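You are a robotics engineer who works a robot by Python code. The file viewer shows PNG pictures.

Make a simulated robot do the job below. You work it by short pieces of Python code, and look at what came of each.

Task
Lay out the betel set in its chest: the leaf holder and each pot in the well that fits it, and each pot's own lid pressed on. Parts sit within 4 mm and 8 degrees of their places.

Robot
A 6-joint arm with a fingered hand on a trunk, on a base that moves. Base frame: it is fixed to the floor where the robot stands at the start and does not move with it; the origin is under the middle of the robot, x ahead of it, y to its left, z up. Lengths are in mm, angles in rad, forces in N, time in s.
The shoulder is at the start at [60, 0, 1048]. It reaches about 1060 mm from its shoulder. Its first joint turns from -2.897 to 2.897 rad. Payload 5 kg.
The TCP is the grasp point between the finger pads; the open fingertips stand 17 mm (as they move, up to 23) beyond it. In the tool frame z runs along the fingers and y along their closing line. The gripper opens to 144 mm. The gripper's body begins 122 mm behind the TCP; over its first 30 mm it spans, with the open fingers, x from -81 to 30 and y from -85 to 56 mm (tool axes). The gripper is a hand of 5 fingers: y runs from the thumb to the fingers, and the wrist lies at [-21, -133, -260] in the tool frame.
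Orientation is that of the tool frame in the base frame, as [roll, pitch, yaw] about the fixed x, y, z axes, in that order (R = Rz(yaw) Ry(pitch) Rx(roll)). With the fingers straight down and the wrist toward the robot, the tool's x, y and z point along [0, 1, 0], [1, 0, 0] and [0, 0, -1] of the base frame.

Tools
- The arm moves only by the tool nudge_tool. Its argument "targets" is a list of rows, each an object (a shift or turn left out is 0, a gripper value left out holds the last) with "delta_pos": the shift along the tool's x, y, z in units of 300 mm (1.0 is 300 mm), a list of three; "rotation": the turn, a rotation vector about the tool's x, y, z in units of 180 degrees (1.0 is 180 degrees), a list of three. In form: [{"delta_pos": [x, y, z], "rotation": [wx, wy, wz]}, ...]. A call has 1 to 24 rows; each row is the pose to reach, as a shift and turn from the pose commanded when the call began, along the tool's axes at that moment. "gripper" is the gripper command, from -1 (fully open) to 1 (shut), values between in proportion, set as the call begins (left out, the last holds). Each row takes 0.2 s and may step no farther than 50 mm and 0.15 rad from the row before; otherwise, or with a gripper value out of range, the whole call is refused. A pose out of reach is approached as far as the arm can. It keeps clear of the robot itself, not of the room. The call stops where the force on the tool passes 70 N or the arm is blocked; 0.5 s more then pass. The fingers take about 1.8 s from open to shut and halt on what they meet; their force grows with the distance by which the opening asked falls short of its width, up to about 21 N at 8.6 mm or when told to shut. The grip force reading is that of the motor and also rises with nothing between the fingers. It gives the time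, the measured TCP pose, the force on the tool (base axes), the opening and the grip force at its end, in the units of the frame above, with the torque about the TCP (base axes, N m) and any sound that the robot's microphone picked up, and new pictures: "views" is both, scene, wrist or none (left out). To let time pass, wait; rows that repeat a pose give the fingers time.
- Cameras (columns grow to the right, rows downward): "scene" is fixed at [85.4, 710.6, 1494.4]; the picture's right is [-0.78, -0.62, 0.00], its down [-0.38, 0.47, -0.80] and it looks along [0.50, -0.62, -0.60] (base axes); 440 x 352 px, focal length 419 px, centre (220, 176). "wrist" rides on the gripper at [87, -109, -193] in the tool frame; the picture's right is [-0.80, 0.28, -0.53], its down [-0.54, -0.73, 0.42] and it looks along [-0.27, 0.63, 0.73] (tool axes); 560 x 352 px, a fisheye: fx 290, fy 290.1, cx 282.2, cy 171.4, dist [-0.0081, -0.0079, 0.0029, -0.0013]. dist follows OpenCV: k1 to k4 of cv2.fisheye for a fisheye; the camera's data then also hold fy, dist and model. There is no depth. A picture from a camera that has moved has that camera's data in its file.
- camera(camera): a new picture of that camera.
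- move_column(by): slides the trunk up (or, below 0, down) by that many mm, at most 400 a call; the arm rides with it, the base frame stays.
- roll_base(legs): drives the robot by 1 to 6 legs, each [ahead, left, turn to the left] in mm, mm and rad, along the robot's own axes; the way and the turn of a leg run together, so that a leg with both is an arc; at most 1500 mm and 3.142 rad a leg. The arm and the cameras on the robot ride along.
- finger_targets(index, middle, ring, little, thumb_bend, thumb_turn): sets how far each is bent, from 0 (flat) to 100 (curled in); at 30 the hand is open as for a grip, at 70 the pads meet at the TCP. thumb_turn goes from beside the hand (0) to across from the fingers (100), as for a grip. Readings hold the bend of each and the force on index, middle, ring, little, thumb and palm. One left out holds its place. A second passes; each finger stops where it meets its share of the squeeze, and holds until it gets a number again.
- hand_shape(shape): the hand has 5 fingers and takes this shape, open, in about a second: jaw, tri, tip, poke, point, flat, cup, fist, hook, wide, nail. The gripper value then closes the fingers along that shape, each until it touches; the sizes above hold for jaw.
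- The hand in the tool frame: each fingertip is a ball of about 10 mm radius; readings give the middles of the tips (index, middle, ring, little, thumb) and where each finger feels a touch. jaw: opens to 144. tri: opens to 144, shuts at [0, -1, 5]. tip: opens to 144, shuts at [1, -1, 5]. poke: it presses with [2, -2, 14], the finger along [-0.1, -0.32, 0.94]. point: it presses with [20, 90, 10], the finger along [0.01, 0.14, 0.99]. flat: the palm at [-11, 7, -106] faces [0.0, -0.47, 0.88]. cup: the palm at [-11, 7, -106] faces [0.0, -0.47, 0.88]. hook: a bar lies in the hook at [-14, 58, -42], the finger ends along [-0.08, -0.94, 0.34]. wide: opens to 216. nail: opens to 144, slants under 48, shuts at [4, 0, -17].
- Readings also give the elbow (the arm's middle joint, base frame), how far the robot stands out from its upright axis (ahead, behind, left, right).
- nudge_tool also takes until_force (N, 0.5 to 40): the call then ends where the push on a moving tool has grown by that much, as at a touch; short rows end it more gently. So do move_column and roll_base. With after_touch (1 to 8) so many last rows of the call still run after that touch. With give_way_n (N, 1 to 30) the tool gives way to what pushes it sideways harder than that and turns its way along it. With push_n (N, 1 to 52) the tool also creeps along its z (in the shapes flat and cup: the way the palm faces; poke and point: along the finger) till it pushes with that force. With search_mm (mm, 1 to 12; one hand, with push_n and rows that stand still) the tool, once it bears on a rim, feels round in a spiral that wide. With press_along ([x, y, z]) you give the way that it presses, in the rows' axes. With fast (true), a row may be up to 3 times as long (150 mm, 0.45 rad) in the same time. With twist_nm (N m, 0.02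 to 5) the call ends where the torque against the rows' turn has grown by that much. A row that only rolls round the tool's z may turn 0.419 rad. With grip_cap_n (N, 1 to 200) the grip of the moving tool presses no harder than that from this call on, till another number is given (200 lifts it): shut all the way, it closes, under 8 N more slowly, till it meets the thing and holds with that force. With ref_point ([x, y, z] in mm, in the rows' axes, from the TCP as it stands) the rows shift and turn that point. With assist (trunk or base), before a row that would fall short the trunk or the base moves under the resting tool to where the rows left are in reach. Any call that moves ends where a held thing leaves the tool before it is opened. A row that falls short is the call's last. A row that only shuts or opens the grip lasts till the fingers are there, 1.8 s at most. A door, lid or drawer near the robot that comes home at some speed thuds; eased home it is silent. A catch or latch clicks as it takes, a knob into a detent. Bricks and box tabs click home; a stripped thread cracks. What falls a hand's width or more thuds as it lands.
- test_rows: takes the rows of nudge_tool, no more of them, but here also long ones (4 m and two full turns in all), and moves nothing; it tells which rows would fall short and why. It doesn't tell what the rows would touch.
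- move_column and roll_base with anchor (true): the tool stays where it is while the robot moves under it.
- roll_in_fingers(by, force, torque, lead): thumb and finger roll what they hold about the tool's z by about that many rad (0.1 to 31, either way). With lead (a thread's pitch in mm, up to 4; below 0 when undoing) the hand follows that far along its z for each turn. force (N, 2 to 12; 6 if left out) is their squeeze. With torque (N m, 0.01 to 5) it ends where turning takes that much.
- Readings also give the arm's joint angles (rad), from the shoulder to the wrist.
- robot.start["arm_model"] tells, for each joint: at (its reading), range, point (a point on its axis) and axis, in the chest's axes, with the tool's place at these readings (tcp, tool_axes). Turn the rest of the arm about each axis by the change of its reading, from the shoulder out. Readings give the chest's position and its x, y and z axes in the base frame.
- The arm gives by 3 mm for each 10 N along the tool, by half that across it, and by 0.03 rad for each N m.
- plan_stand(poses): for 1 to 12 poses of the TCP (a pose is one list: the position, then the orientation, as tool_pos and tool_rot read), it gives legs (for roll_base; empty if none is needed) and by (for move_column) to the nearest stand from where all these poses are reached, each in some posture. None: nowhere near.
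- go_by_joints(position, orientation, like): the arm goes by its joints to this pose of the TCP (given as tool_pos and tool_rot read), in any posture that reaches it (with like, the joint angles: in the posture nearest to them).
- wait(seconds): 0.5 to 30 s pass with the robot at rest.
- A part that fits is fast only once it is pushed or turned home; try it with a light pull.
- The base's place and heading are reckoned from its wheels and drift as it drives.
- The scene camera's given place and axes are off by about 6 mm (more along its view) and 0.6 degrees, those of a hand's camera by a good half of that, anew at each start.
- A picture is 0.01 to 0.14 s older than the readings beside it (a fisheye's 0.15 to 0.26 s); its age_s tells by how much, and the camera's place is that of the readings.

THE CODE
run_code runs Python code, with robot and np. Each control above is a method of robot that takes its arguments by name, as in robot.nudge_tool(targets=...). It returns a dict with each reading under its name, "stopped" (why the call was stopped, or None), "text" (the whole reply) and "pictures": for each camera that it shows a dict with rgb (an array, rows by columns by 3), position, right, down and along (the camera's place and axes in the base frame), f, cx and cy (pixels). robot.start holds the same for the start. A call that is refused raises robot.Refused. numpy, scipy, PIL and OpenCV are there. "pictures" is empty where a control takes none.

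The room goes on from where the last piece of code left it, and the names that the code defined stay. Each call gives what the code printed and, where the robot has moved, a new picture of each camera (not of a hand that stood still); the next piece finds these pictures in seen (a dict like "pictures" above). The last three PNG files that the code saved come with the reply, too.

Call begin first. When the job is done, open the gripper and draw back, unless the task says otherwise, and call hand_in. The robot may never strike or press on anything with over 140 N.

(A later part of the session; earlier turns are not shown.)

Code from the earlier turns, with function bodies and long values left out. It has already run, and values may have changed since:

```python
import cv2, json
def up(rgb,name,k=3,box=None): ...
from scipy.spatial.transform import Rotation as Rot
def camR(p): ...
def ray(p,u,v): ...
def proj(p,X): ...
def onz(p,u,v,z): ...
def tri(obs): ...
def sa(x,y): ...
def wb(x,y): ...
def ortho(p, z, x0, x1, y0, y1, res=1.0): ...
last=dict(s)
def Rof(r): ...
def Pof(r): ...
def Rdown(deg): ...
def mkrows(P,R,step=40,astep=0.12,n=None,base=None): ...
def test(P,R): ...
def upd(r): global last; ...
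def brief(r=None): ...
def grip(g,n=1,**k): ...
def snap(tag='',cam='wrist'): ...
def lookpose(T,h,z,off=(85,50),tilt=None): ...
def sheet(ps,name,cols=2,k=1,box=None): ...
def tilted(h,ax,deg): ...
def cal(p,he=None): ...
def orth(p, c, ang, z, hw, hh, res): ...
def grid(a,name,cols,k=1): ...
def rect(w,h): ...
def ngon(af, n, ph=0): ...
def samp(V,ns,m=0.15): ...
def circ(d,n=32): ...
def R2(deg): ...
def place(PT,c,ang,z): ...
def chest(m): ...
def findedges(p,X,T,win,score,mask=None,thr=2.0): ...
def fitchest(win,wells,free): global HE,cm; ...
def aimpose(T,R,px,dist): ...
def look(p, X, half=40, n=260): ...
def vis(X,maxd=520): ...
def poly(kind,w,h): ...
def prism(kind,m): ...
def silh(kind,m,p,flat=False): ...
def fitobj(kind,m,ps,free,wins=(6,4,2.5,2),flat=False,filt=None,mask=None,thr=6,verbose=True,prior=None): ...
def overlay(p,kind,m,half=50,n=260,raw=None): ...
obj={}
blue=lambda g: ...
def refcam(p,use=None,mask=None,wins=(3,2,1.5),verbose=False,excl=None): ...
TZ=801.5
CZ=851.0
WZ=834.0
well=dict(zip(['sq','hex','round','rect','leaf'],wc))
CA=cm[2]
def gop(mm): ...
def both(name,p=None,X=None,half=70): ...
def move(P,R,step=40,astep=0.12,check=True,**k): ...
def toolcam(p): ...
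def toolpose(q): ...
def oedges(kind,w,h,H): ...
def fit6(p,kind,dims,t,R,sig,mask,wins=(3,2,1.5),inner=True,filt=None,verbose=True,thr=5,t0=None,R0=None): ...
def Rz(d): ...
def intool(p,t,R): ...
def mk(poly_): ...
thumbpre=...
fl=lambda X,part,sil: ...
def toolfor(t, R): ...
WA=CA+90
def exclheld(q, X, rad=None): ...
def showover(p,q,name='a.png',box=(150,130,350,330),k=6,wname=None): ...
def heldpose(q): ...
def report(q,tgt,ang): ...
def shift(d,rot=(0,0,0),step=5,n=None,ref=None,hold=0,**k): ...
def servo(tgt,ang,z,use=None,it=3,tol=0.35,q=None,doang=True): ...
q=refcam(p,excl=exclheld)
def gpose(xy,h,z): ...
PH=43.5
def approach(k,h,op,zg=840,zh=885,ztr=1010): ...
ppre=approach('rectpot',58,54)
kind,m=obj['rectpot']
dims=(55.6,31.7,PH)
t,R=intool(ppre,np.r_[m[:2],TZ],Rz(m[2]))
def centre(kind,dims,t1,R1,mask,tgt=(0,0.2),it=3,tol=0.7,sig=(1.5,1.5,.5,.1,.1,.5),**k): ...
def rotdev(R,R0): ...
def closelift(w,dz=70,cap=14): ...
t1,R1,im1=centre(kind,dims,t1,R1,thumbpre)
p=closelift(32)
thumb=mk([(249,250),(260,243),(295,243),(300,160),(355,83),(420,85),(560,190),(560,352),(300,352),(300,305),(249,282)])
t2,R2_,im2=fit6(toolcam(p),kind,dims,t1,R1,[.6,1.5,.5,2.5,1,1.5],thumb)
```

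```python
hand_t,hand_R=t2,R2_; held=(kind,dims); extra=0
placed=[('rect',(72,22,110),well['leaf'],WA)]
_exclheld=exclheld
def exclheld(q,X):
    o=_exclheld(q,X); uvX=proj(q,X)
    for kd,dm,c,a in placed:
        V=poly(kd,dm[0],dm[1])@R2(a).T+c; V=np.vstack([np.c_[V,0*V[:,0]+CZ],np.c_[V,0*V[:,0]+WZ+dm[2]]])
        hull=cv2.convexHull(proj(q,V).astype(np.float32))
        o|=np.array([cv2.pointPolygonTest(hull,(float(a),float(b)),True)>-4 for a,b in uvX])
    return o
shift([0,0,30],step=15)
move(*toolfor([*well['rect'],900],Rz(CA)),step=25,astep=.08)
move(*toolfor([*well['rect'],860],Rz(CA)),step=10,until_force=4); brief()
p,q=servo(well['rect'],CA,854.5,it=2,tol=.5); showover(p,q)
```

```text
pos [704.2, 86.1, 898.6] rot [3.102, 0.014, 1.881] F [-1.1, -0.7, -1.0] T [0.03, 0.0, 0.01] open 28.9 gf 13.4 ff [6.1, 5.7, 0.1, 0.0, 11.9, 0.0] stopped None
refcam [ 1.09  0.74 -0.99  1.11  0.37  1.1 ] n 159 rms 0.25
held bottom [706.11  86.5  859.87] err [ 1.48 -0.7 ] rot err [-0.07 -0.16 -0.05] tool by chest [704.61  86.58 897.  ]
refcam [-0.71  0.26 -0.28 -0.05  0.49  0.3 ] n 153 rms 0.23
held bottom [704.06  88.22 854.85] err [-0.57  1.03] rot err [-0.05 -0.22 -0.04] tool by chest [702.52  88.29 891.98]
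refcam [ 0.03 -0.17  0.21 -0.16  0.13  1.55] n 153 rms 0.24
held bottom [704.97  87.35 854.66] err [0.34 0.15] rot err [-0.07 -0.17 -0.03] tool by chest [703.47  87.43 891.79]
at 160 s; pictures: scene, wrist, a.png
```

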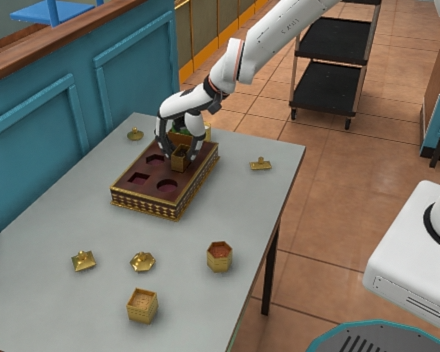

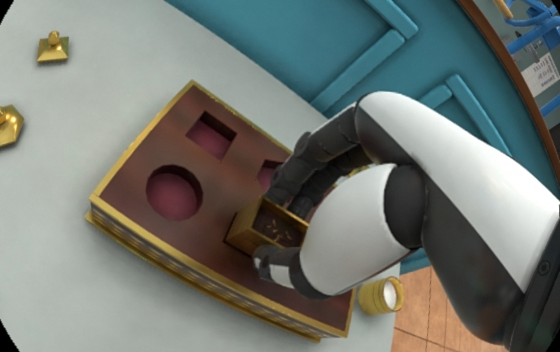

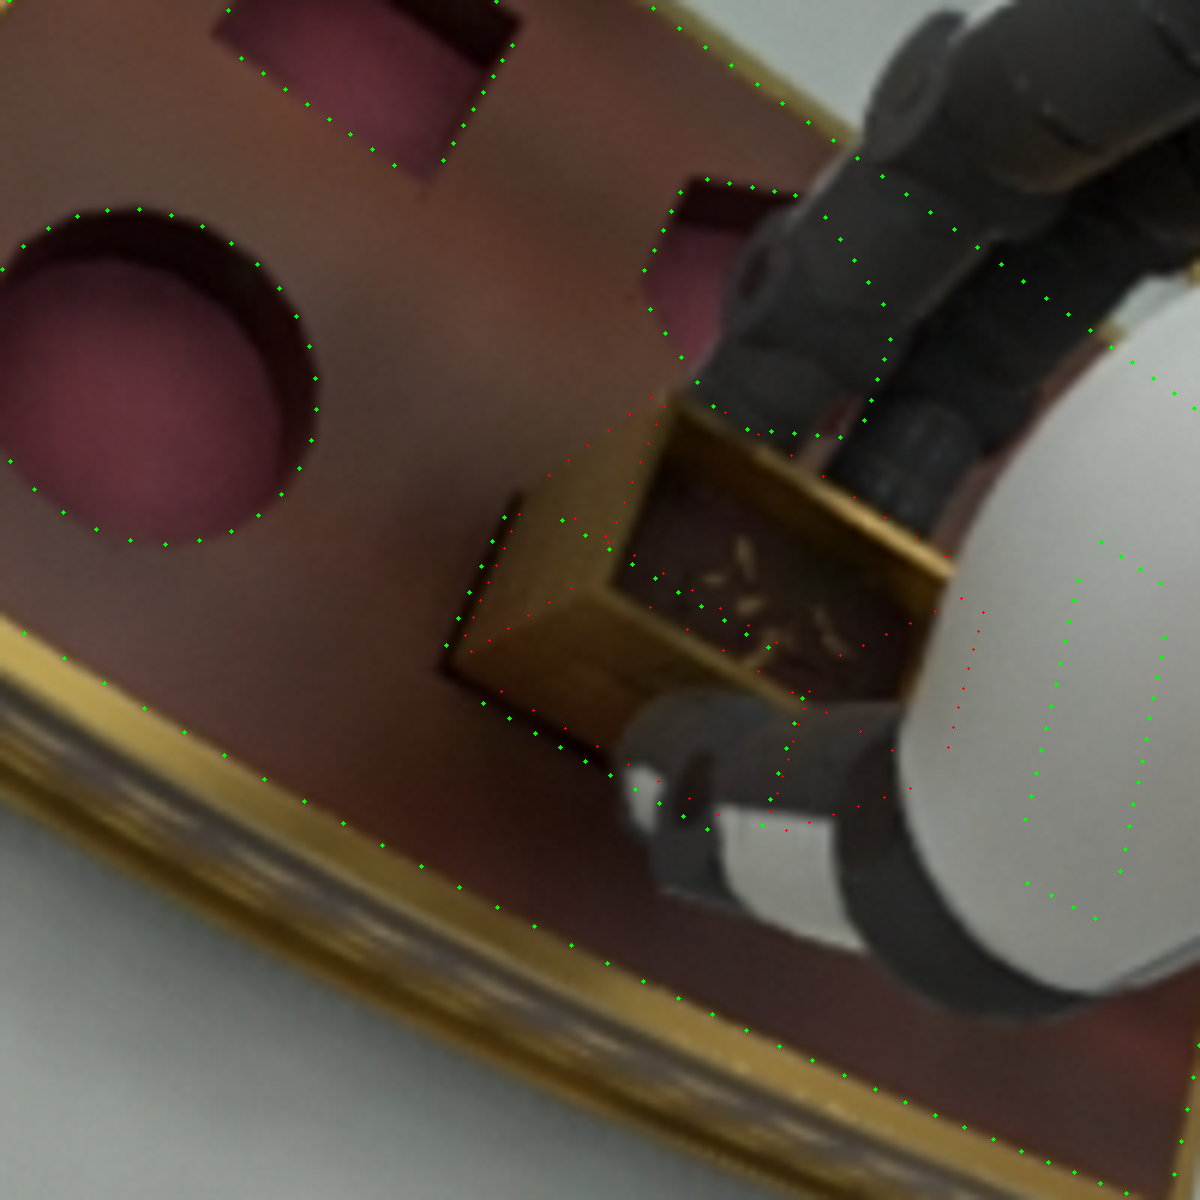

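```python
def lower(tgt,ang,q):
    t,R=heldpose(q); d=tgt-t[:2]
    r=shift([d[0]*.6,d[1]*.6,846-t[2]],step=1.2,until_force=2.5); brief()
    p=snap('in'); print(last['mean force']); q=refcam(p,excl=exclheld); t,R=report(q,tgt,ang)
    if t[2]<848.5:
        d=tgt-t[:2]
        shift([d[0]*.4,d[1]*.4,830-t[2]],step=1.5,until_force=5); brief()
        p=snap('in'); print(last['mean force']); q=refcam(p,excl=exclheld); t,R=report(q,tgt,ang)
    showover(p,q); return p,q
p,q=lower(well['rect'],CA,q)
```

```text
pos [702.9, 87.9, 883.4] rot [3.102, 0.014, 1.881] F [0.6, 0.3, -0.9] T [-0.05, -0.01, 0.02] open 28.3 gf 14.1 ff [6.7, 6.0, 0.1, 0.1, 13.1, 0.0] stopped None
[-0.36, 0.27, -1.68]
held bottom [705.24  87.58 845.92] err [0.61 0.39] rot err [-0.04 -0.17 -0.02] tool by chest [703.73  87.64 883.05]
STOP stopped in row 11: the force on the tool changed by as much as was asked; the commanded pose now lies on the row's line, as far along as the tool got
pos [703.2, 88.6, 872.4] rot [3.102, 0.016, 1.881] F [1.2, -1.1, 0.9] T [0.02, 0.05, 0.0] open 28.2 gf 14.2 ff [6.5, 6.4, 0.0, 0.1, 12.3, 0.1] stopped stopped in row 11: the force on the tool changed by as much as was asked; the commanded pose now lies on the row's line, as far along as the tool got
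[1.72, -1.77, 0.3]
held bottom [705.31  88.1  835.15] err [0.68 0.91] rot err [-0.07 -0.23 -0.08] tool by chest [703.77  88.18 872.28]
at 165 s; pictures: scene, wrist, a.png
```

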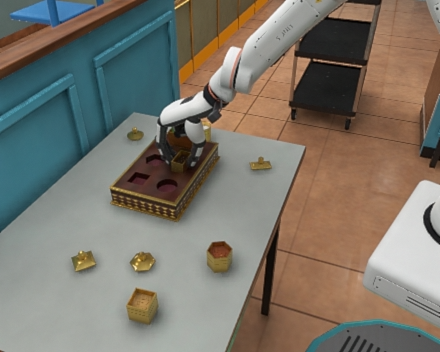

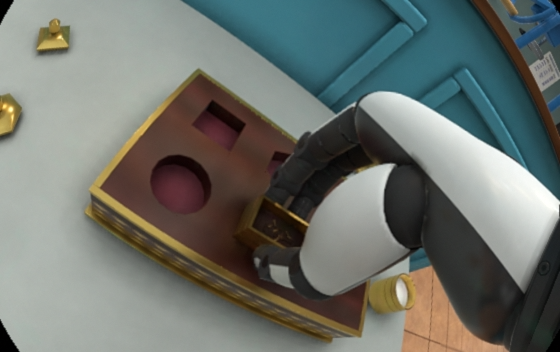

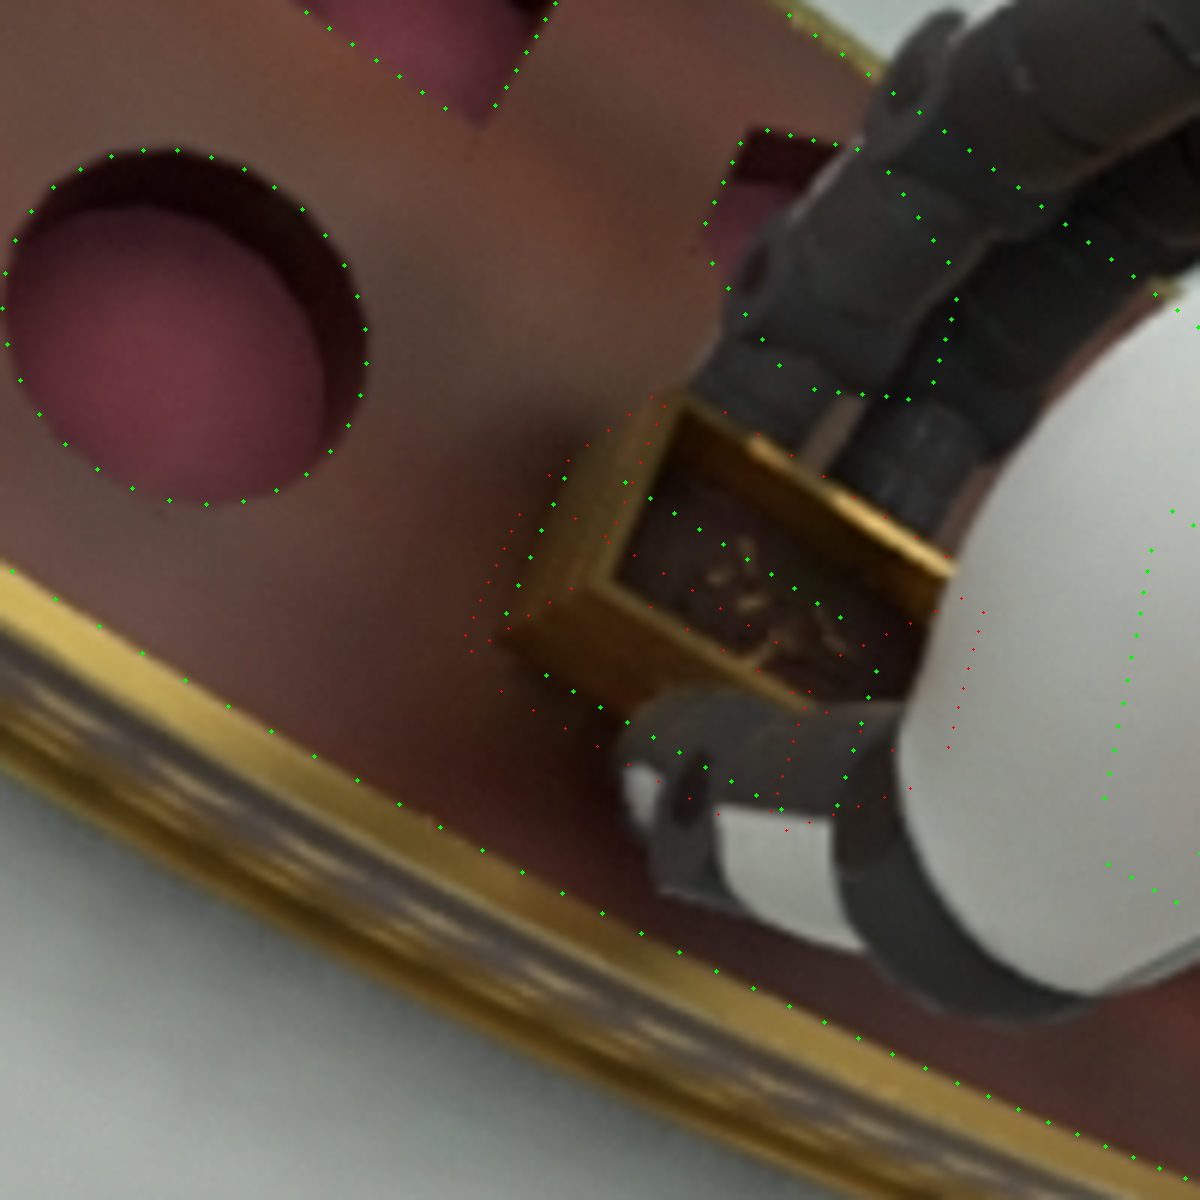

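```python
def seat_release(tgt,ang,op,up_=90):
    shift([0,0,-3],step=0.8,until_force=5); brief()
    p=snap('in'); print(last['mean force']); q=refcam(p,excl=exclheld); t,R=report(q,tgt,ang)
    assert t[2]<837
    grip(gop(op),3); brief()
    shift([0,0,30],step=5,until_force=5); brief()
    shift([0,0,up_-30],step=15); return snap('after')
pa=seat_release(well['rect'],CA,46)
placed.append(('rect',(56,32,PH),well['rect'],CA))
kind,m=obj['sqpot']; dims=(41.6,41.6,PH)
ppre=approach('sqpot',m[2],63)
t,R=intool(ppre,np.r_[m[:2],TZ],Rz(m[2]-90)); print(t)
thumbpre=mk([(241,268),(253,260),(295,262),(300,160),(355,83),(420,85),(560,190),(560,352),(300,352),(300,315),(241,300)])
t1,R1,im1=fit6(toolcam(ppre),kind,dims,t,R,[1.5,1.5,.4,.1,.1,.5],thumbpre); print(t1)
grid([im1],'a.png',1); up(pa['rgb'],'b.png',2)
```

```text
STOP stopped in row 4: the force on the tool changed by as much as was asked; the commanded pose now lies on the row's line, as far along as the tool got
pos [703.1, 88.6, 872.2] rot [3.102, 0.016, 1.881] F [1.2, -1.3, 1.1] T [0.0, -0.02, -0.02] open 28.2 gf 13.6 ff [6.5, 6.5, 0.0, 0.0, 12.2, 0.0] stopped stopped in row 4: the force on the tool changed by as much as was asked; the commanded pose now lies on the row's line, as far along as the tool got
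[0.9, -0.68, 0.87]
held bottom [705.23  88.02 834.87] err [0.59 0.83] rot err [ 0.02 -0.17 -0.08] tool by chest [703.72  88.05 872.  ]
pos [703.3, 88.5, 872.3] rot [3.102, 0.016, 1.881] F [0.2, -1.0, 0.3] T [-0.06, -0.01, 0.03] open 45.6 gf 0.1 ff [0.0, 0.0, 0.0, 0.0, 0.0, 0.0] stopped None
pos [703.1, 88.8, 902.7] rot [3.099, 0.015, 1.88] F [0.2, -0.6, -0.4] T [0.0, 0.02, 0.02] open 45.6 gf 0.0 ff [0.0, 0.0, 0.0, 0.0, 0.0, 0.0] stopped None
pos [492.6, 433.7, 883.5] rot [-3.141, -0.003, 1.961] F [-0.6, -0.1, 0.3] T [0.0, 0.0, -0.01] open 61.6 gf 0.0 ff [0.1, 0.1, 0.0, 0.0, 0.1, 0.1] stopped None
[-0.853, 0.429, 0.0, 2.0, -1.257, 0.342, 1.449]
sq [491.06 433.3   22.68 801.5  845.    41.64  40.  ] rms [0.37] [34]
pos [488.9, 432.8, 841.2] rot [-3.141, -0.003, 1.961] F [0.1, -0.3, -0.4] T [-0.02, 0.02, -0.01] open 61.6 gf 0.0 ff [0.1, 0.0, 0.1, 0.0, 0.0, 0.0] stopped None
[-1.65  2.38 40.07]
fit6 d [-1.07  0.06 -0.32  0.02 -0.03  0.28] n 46 rms 0.31
[-0.59  2.46 40.39]
at 183 s; pictures: scene, wrist, a.png, b.png
```

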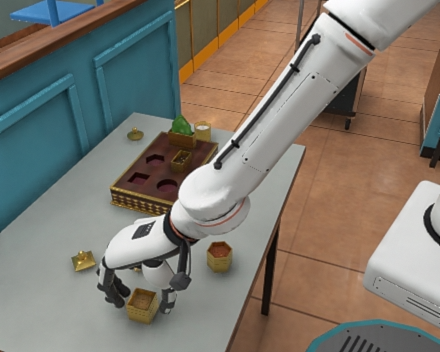

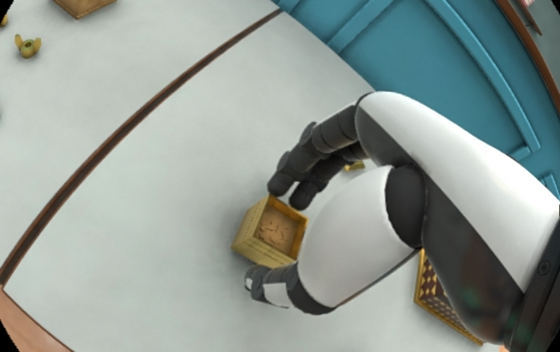

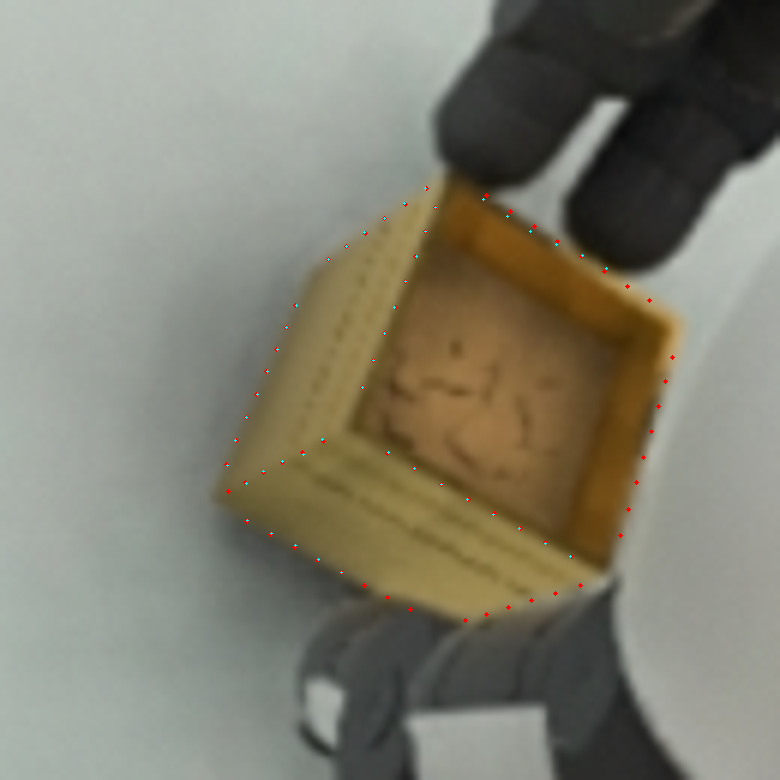

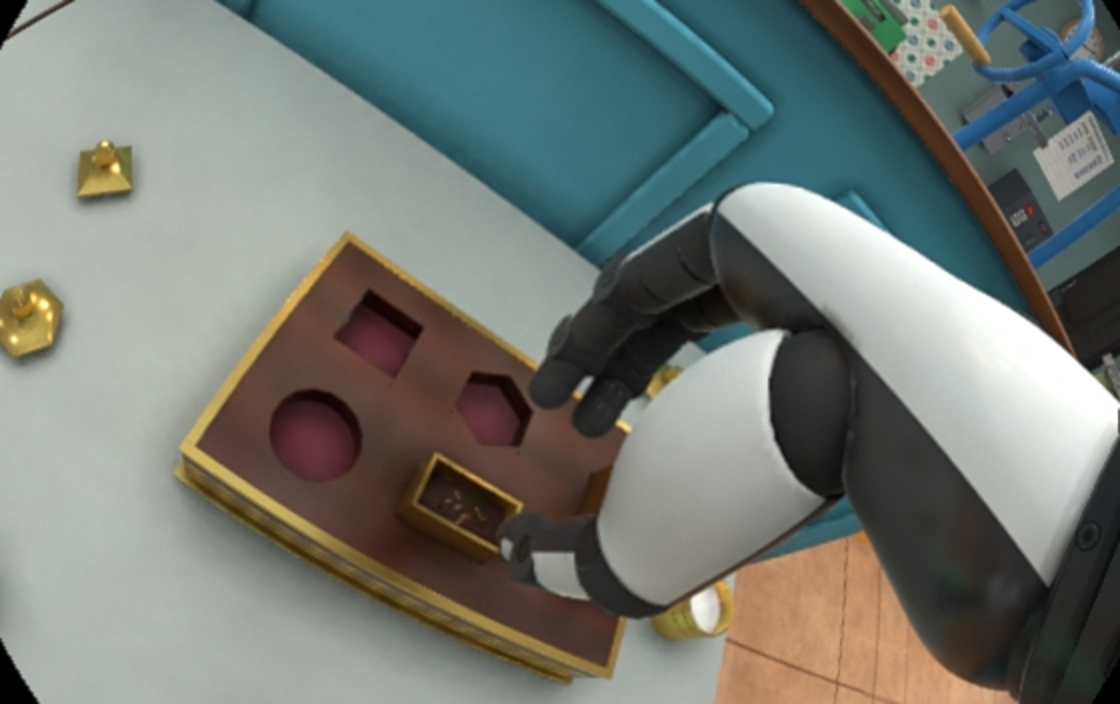

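```python
d=np.array([t1[0],t1[1]-0.2,t1[2]-37.8]); shift(Rof(last)@d,until_force=3); p=snap('pre')
t1,R1,im1=fit6(toolcam(p),kind,dims,t1-d,R1,[1.5,1.5,.6,.1,.1,.5],thumbpre); print(t1)
t1,R1,im=centre(kind,dims,t1,R1,thumbpre)
p=closelift(42)
thumb=mk([(246,256),(258,249),(295,249),(300,160),(355,83),(420,85),(560,190),(560,352),(300,352),(300,305),(246,288)])
t2,R2_,im2=fit6(toolcam(p),kind,dims,t1,R1,[.6,1.5,.5,2.5,1,1.5],thumb); print(t2,rotdev(R2_,R1),R2_)
grid([im if im is not None else im1,im2],'a.png',2)
```

```text
fit6 d [-0.5  -0.66 -0.51  0.02 -0.02  0.18] n 45 rms 0.26
[ 0.49 -0.45 38.31]
fit6 d [-0.41 -0.5  -0.28  0.02 -0.01  0.  ] n 46 rms 0.24
in tool [ 0.4  -0.29 38.59]
pos [491.7, 432.5, 839.0] rot [-3.14, -0.001, 1.959] F [0.0, -0.4, 0.3] T [-0.03, 0.02, -0.01] open 38.2 gf 4.6 ff [2.7, 2.0, 0.1, 0.1, 4.6, 0.0] stopped None
pos [491.1, 432.8, 838.9] rot [-3.141, -0.003, 1.961] F [-0.1, 0.1, 0.3] T [0.03, 0.03, 0.02] open 36.5 gf 13.7 ff [7.5, 5.1, 0.0, 0.0, 12.4, 0.0] stopped None
[[11.4, 28.2, 6.4], [-12.8, 27.5, 5.3], [-35.3, -6.0, -91.9], [-51.5, -8.1, -99.6], [-0.5, -30.6, 3.9]] [[12.0, 20.1, 6.3], [-13.4, 19.9, 4.7], None, None, [-0.1, -21.8, 4.2]]
pos [491.8, 435.0, 910.2] rot [-3.141, -0.003, 1.961] F [-0.2, 0.0, -1.3] T [0.01, 0.03, -0.01] open 36.3 gf 14.2 ff [7.6, 5.1, 0.0, 0.1, 12.6, 0.1] stopped None
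[0.35, -0.1, -1.57] [[12.6, 26.9, 6.5], [-12.8, 27.5, 5.3], [-34.5, -6.4, -93.1], [-51.5, -8.1, -99.6], [-0.5, -30.6, 3.9]] [[12.9, 19.9, 5.6], [-12.5, 20.3, 4.6], None, None, [0.2, -22.6, 4.7]]
fit6 d [ 0.29 -0.46 -0.31 -1.21 -0.98 -0.41] n 38 rms 0.35
[-0.43 -1.42 38.89] [ 1.21 -0.99  0.41] [[-1.   -0.    0.02]
 [-0.    1.    0.02]
 [-0.02  0.02 -1.  ]]
at 191 s; pictures: scene, wrist, a.png
```

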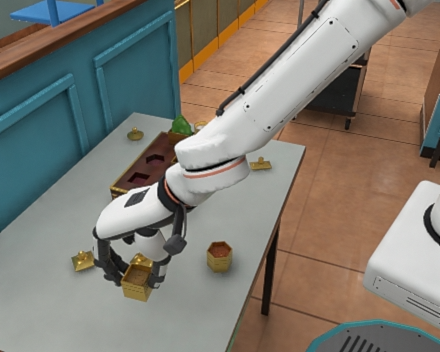

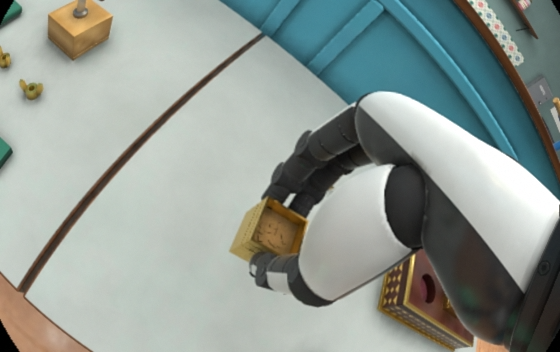

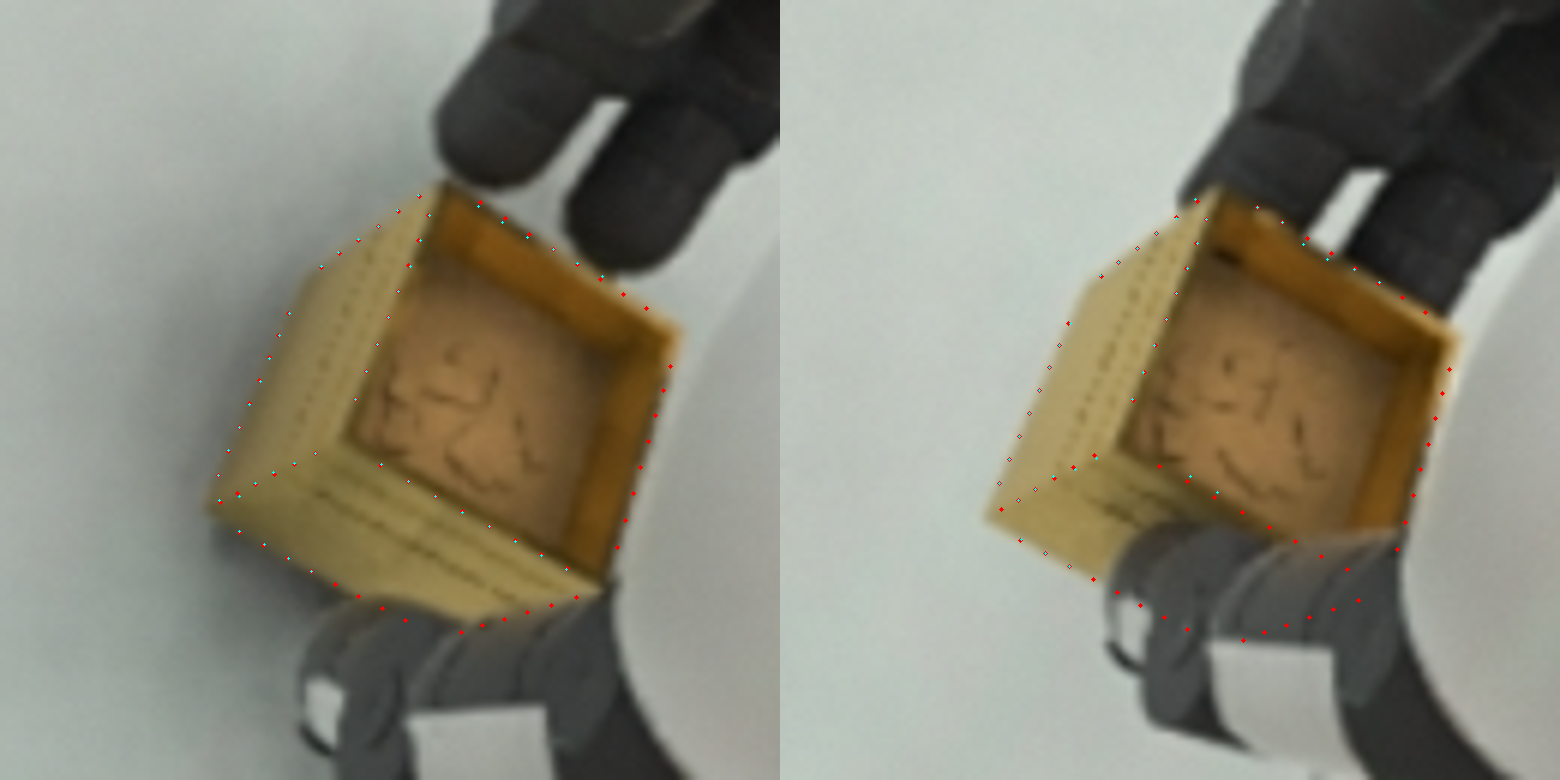

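```python
hand_t,hand_R=t2,R2_; held=(kind,dims)
shift([0,0,30],step=15)
move(*toolfor([*well['sq'],900],Rz(CA)),step=25,astep=.08)
move(*toolfor([*well['sq'],860],Rz(CA)),step=10,until_force=4); brief()
p,q=servo(well['sq'],CA,854.5,it=3,tol=.5); showover(p,q)
```

```text
pos [754.3, 191.3, 898.8] rot [3.122, -0.016, 1.879] F [-0.9, -0.6, -2.0] T [-0.01, -0.01, 0.02] open 37.4 gf 13.6 ff [7.8, 5.6, 0.0, 0.0, 13.3, 0.0] stopped None
refcam [ 0.32 -0.   -0.1   0.07  0.05  0.36] n 65 rms 0.14
held bottom [753.35 190.26 858.1 ] err [ 0.24 -2.09] rot err [-0.13 -0.12 -0.1 ] tool by chest [753.97 190.29 897.01]
refcam [ 0.11 -0.22 -0.13 -0.02  0.26  0.78] n 57 rms 0.18
held bottom [752.37 192.48 855.26] err [-0.74  0.13] rot err [ 0.01  0.69 -0.12] tool by chest [753.55 192.41 894.16]
refcam [-0.82  0.26 -0.56  0.26  1.28  0.94] n 56 rms 0.18
held bottom [753.01 192.03 854.79] err [-0.1  -0.32] rot err [-0.35 -0.46  0.2 ] tool by chest [753.4  192.21 893.71]
at 201 s; pictures: scene, wrist, a.png
```

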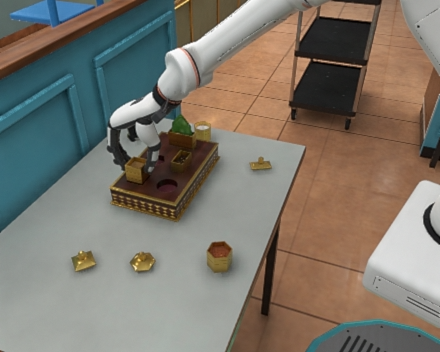

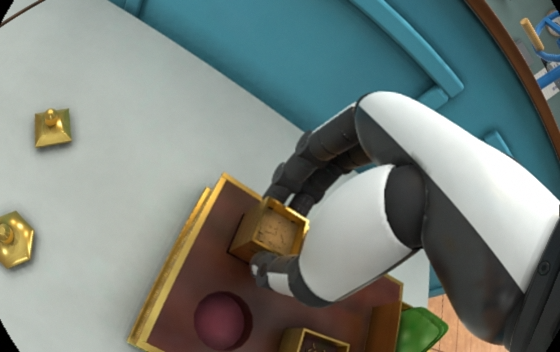

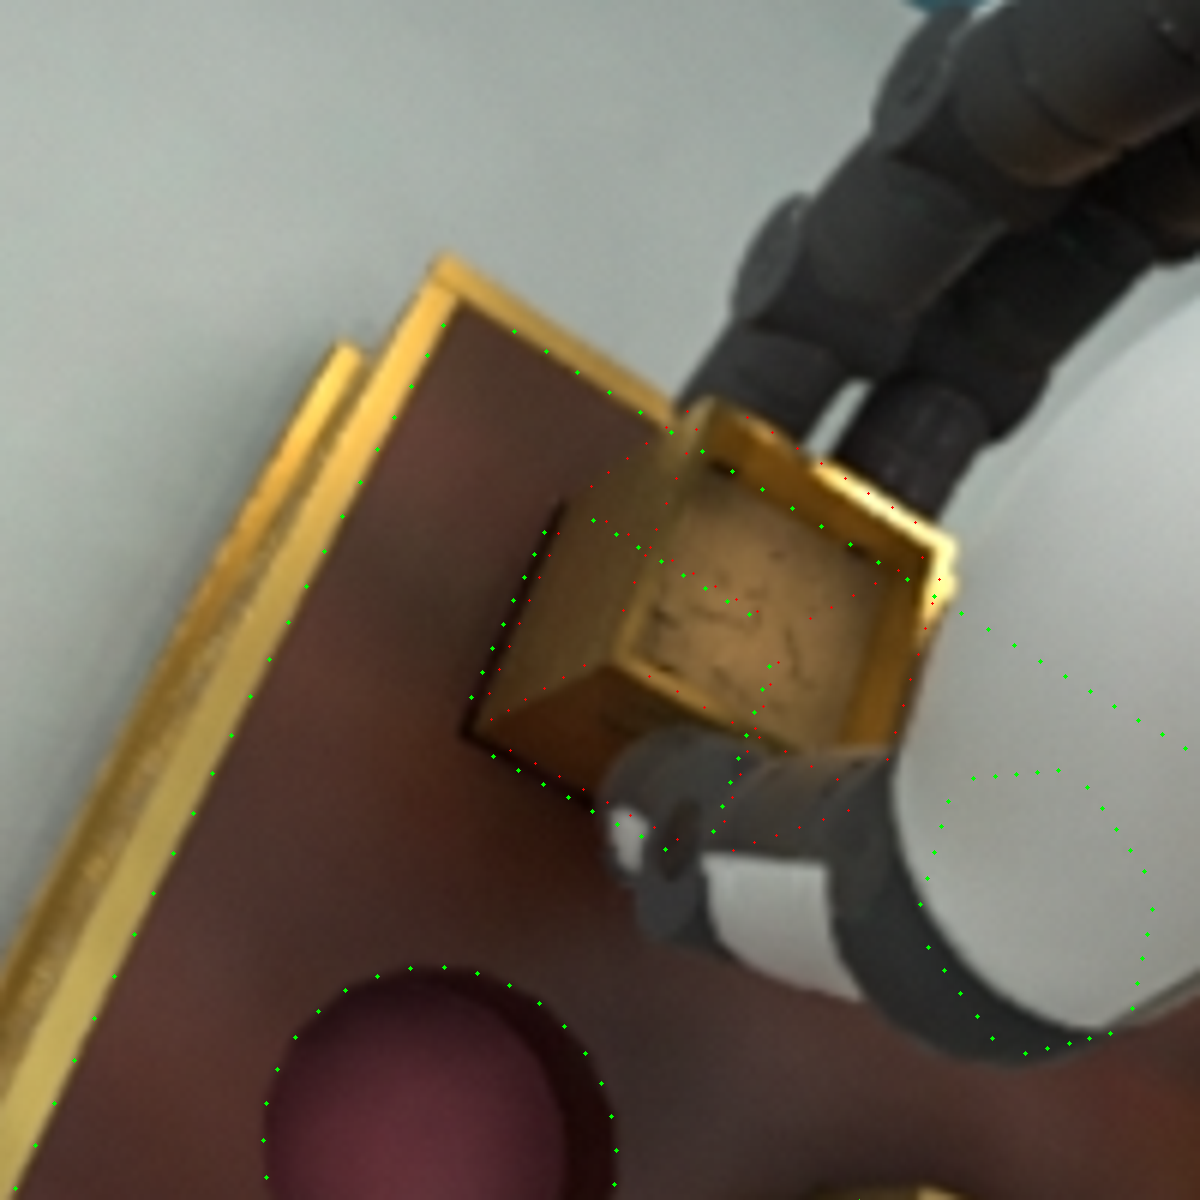

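```python
p,q=lower(well['sq'],CA,q)
```

```text
STOP stopped in row 8: the force on the tool changed by as much as was asked; the commanded pose now lies on the row's line, as far along as the tool got
pos [752.9, 193.7, 888.3] rot [3.116, -0.01, 1.882] F [-0.3, 0.0, -0.9] T [-0.01, 0.0, 0.02] open 37.3 gf 14.1 ff [7.4, 6.6, 0.1, 0.0, 14.1, 0.0] stopped stopped in row 8: the force on the tool changed by as much as was asked; the commanded pose now lies on the row's line, as far along as the tool got
[0.24, -0.15, -1.37]
held bottom [752.95 192.9  849.91] err [-0.16  0.55] rot err [-0.4  -0.37  0.24] tool by chest [753.41 193.11 888.82]
at 204 s; pictures: scene, wrist, a.png
```

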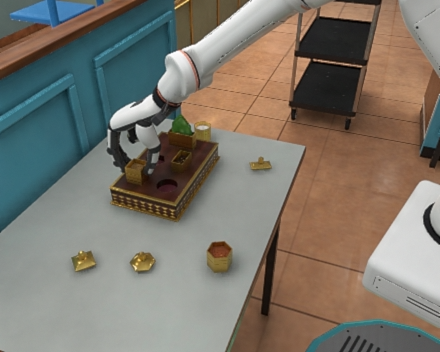

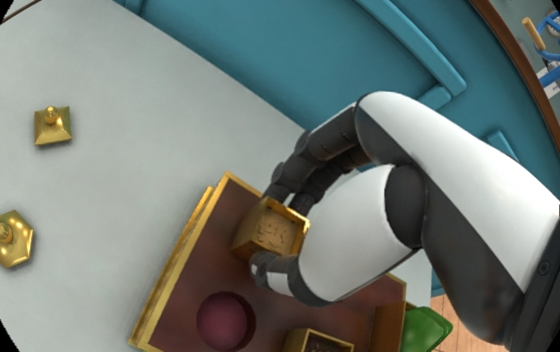

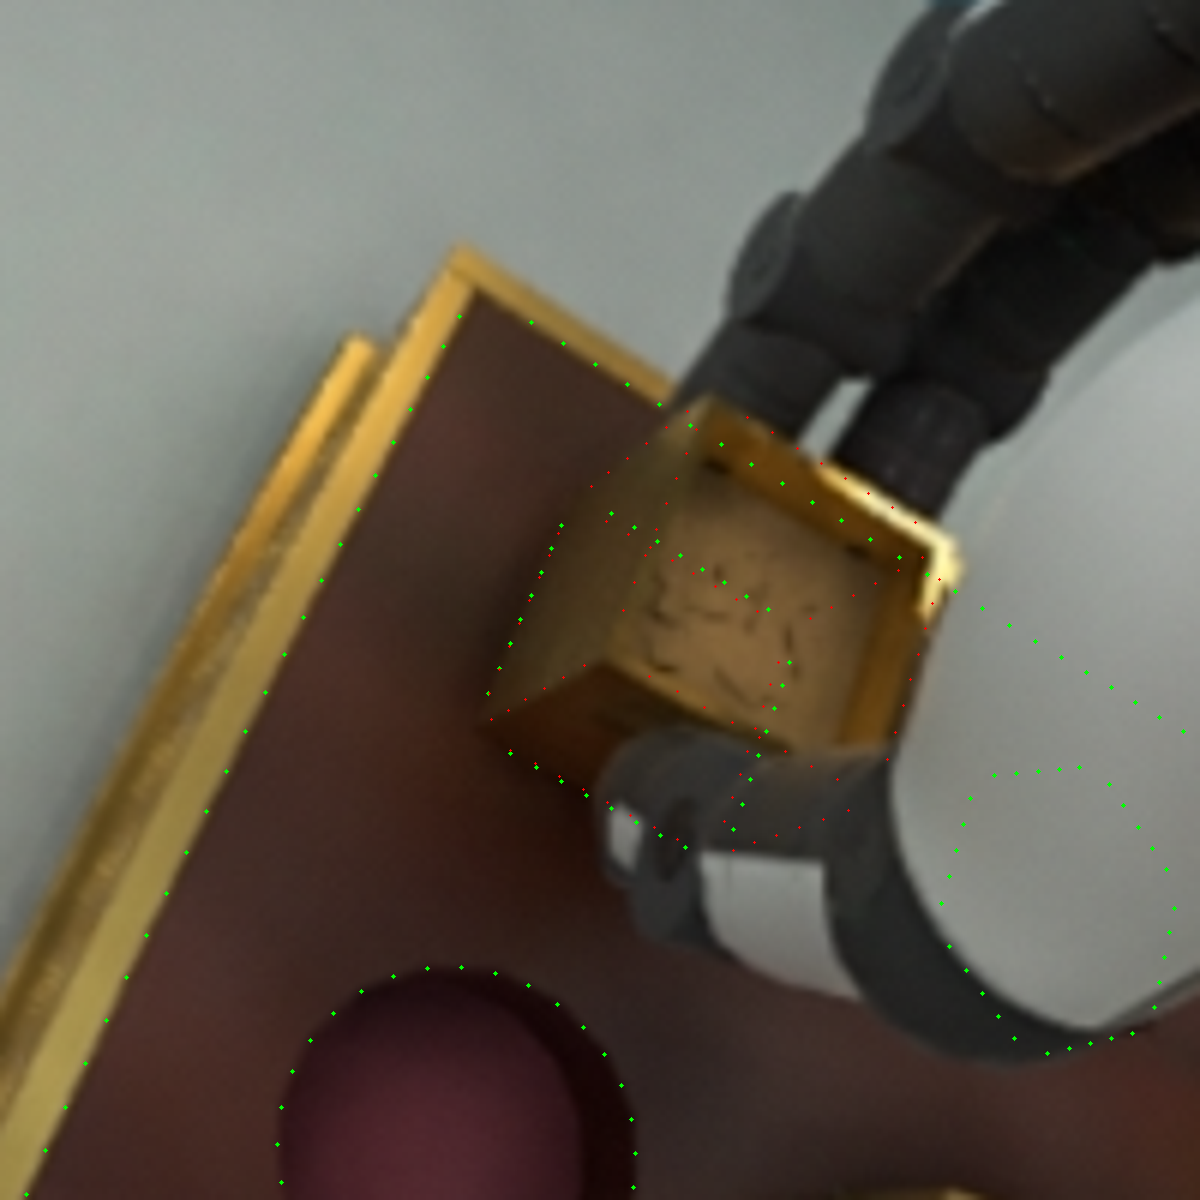

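```python
shift([0.4,-0.9,1.0])
p=snap('in'); q=refcam(p,excl=exclheld); t,R=report(q,well['sq'],CA)
p,q=lower(well['sq']+[0.2,-0.2],CA,q)
```

```text
held bottom [753.09 191.87 849.49] err [-0.02 -0.48] rot err [-0.27 -0.27  0.25] tool by chest [753.61 191.99 888.4 ]
pos [753.8, 192.3, 883.8] rot [3.116, -0.01, 1.882] F [-0.2, -0.7, -1.8] T [0.0, 0.0, 0.01] open 36.9 gf 13.8 ff [7.1, 6.0, 0.1, 0.0, 13.1, 0.1] stopped None
[0.45, -0.52, -1.92]
held bottom [753.7  192.14 845.94] err [ 0.39 -0.01] rot err [-0.41 -0.31  0.2 ] tool by chest [754.19 192.35 884.85]
STOP stopped in row 11: the force on the tool changed by as much as was asked; the commanded pose now lies on the row's line, as far along as the tool got
pos [755.1, 193.8, 873.4] rot [3.116, -0.01, 1.882] F [1.0, 0.6, 0.3] T [-0.04, 0.07, -0.03] open 36.5 gf 13.9 ff [7.8, 5.5, 0.0, 0.2, 13.5, 0.1] stopped stopped in row 11: the force on the tool changed by as much as was asked; the commanded pose now lies on the row's line, as far along as the tool got
[-0.15, 0.08, 0.36]
held bottom [753.94 192.39 833.89] err [0.63 0.24] rot err [-0.32 -0.29  0.2 ] tool by chest [754.45 192.54 872.8 ]
at 210 s; pictures: scene, wrist, a.png
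```

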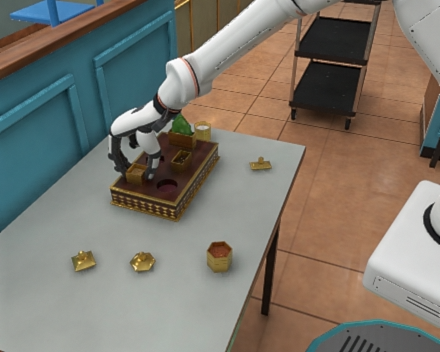

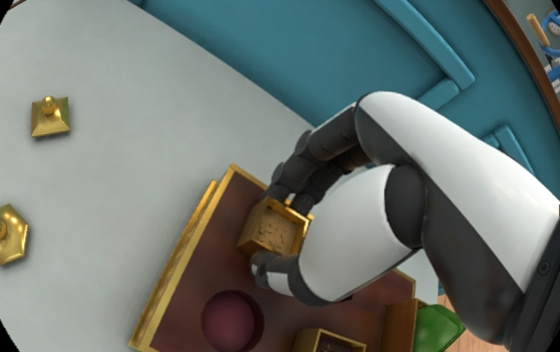

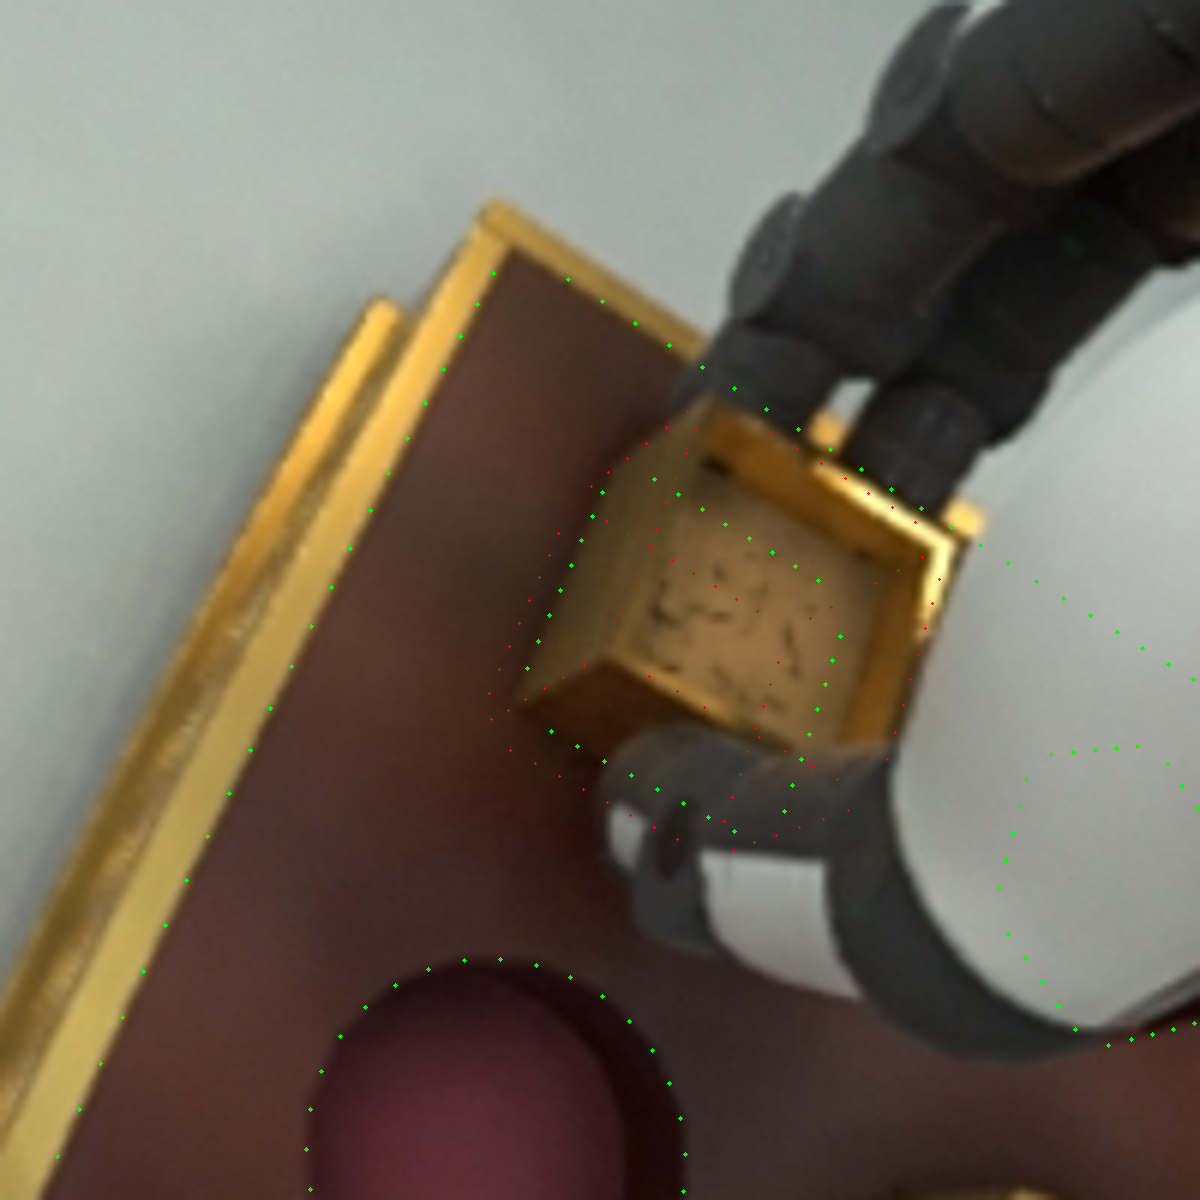

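```python
pa=seat_release(well['sq'],CA,56)
placed.append(('sq',(42,42,PH),well['sq'],CA))
kind,m=obj['hexpot']; dims=(46.7,46.7,PH)
ppre=approach('hexpot',m[2],68,zg=839)
t,R=intool(ppre,np.r_[m[:2],TZ],Rz(m[2])); print(t)
thumbpre=mk([(239,272),(251,264),(295,266),(300,160),(355,83),(420,85),(560,190),(560,352),(300,352),(300,318),(239,303)])
t1,R1,im1=fit6(toolcam(ppre),kind,dims,t,R,[1.5,1.5,.4,.1,.1,1],thumbpre); print(t1,R1)
grid([im1],'a.png',1); up(pa['rgb'],'b.png',2)
```

```text
pos [754.8, 193.4, 872.9] rot [3.116, -0.01, 1.882] F [-1.0, 0.5, 4.8] T [-0.03, 0.1, -0.02] open 36.9 gf 13.4 ff [7.9, 6.0, 0.0, 0.0, 14.0, 0.0] stopped None
[0.01, 0.66, 4.54]
held bottom [753.77 191.9  833.38] err [ 0.67 -0.45] rot err [-0.3  -0.3   0.18] tool by chest [754.28 192.04 872.3 ]
pos [754.9, 193.5, 873.3] rot [3.116, -0.01, 1.882] F [0.0, 0.5, -0.1] T [-0.01, 0.02, 0.01] open 55.3 gf 0.1 ff [0.0, 0.0, 0.0, 0.0, 0.0, 0.1] stopped None
pos [752.4, 192.6, 900.3] rot [3.116, -0.01, 1.882] F [-0.1, 0.1, 0.2] T [0.03, 0.01, -0.02] open 55.3 gf 0.1 ff [0.0, 0.1, 0.0, 0.1, 0.0, 0.0] stopped None
pos [451.8, 250.4, 886.0] rot [-3.142, 0.001, 1.841] F [-0.7, -0.5, 0.3] T [0.01, -0.01, 0.01] open 65.4 gf 0.1 ff [0.0, 0.0, 0.0, 0.1, 0.0, 0.0] stopped None
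[-0.623, 0.112, 0.0, 2.468, -1.888, 0.25, 2.053]
hex [453.13 249.97  13.84 801.5  845.    46.48  45.  ] rms [0.3] [33]
pos [453.0, 249.2, 836.5] rot [-3.14, 0.003, 1.835] F [0.7, -0.2, 0.6] T [0.0, 0.01, -0.01] open 65.4 gf 0.1 ff [0.1, 0.1, 0.0, 0.0, 0.1, 0.0] stopped None
[ 1.52  0.14 35.36]
fit6 d [-0.35  0.45 -0.08 -0.02 -0.02 -0.72] n 43 rms 0.36
[ 1.96 -0.2  35.44] [[-0.01  1.   -0.  ]
 [ 1.    0.01 -0.  ]
 [-0.   -0.   -1.  ]]
at 228 s; pictures: scene, wrist, a.png, b.png
```

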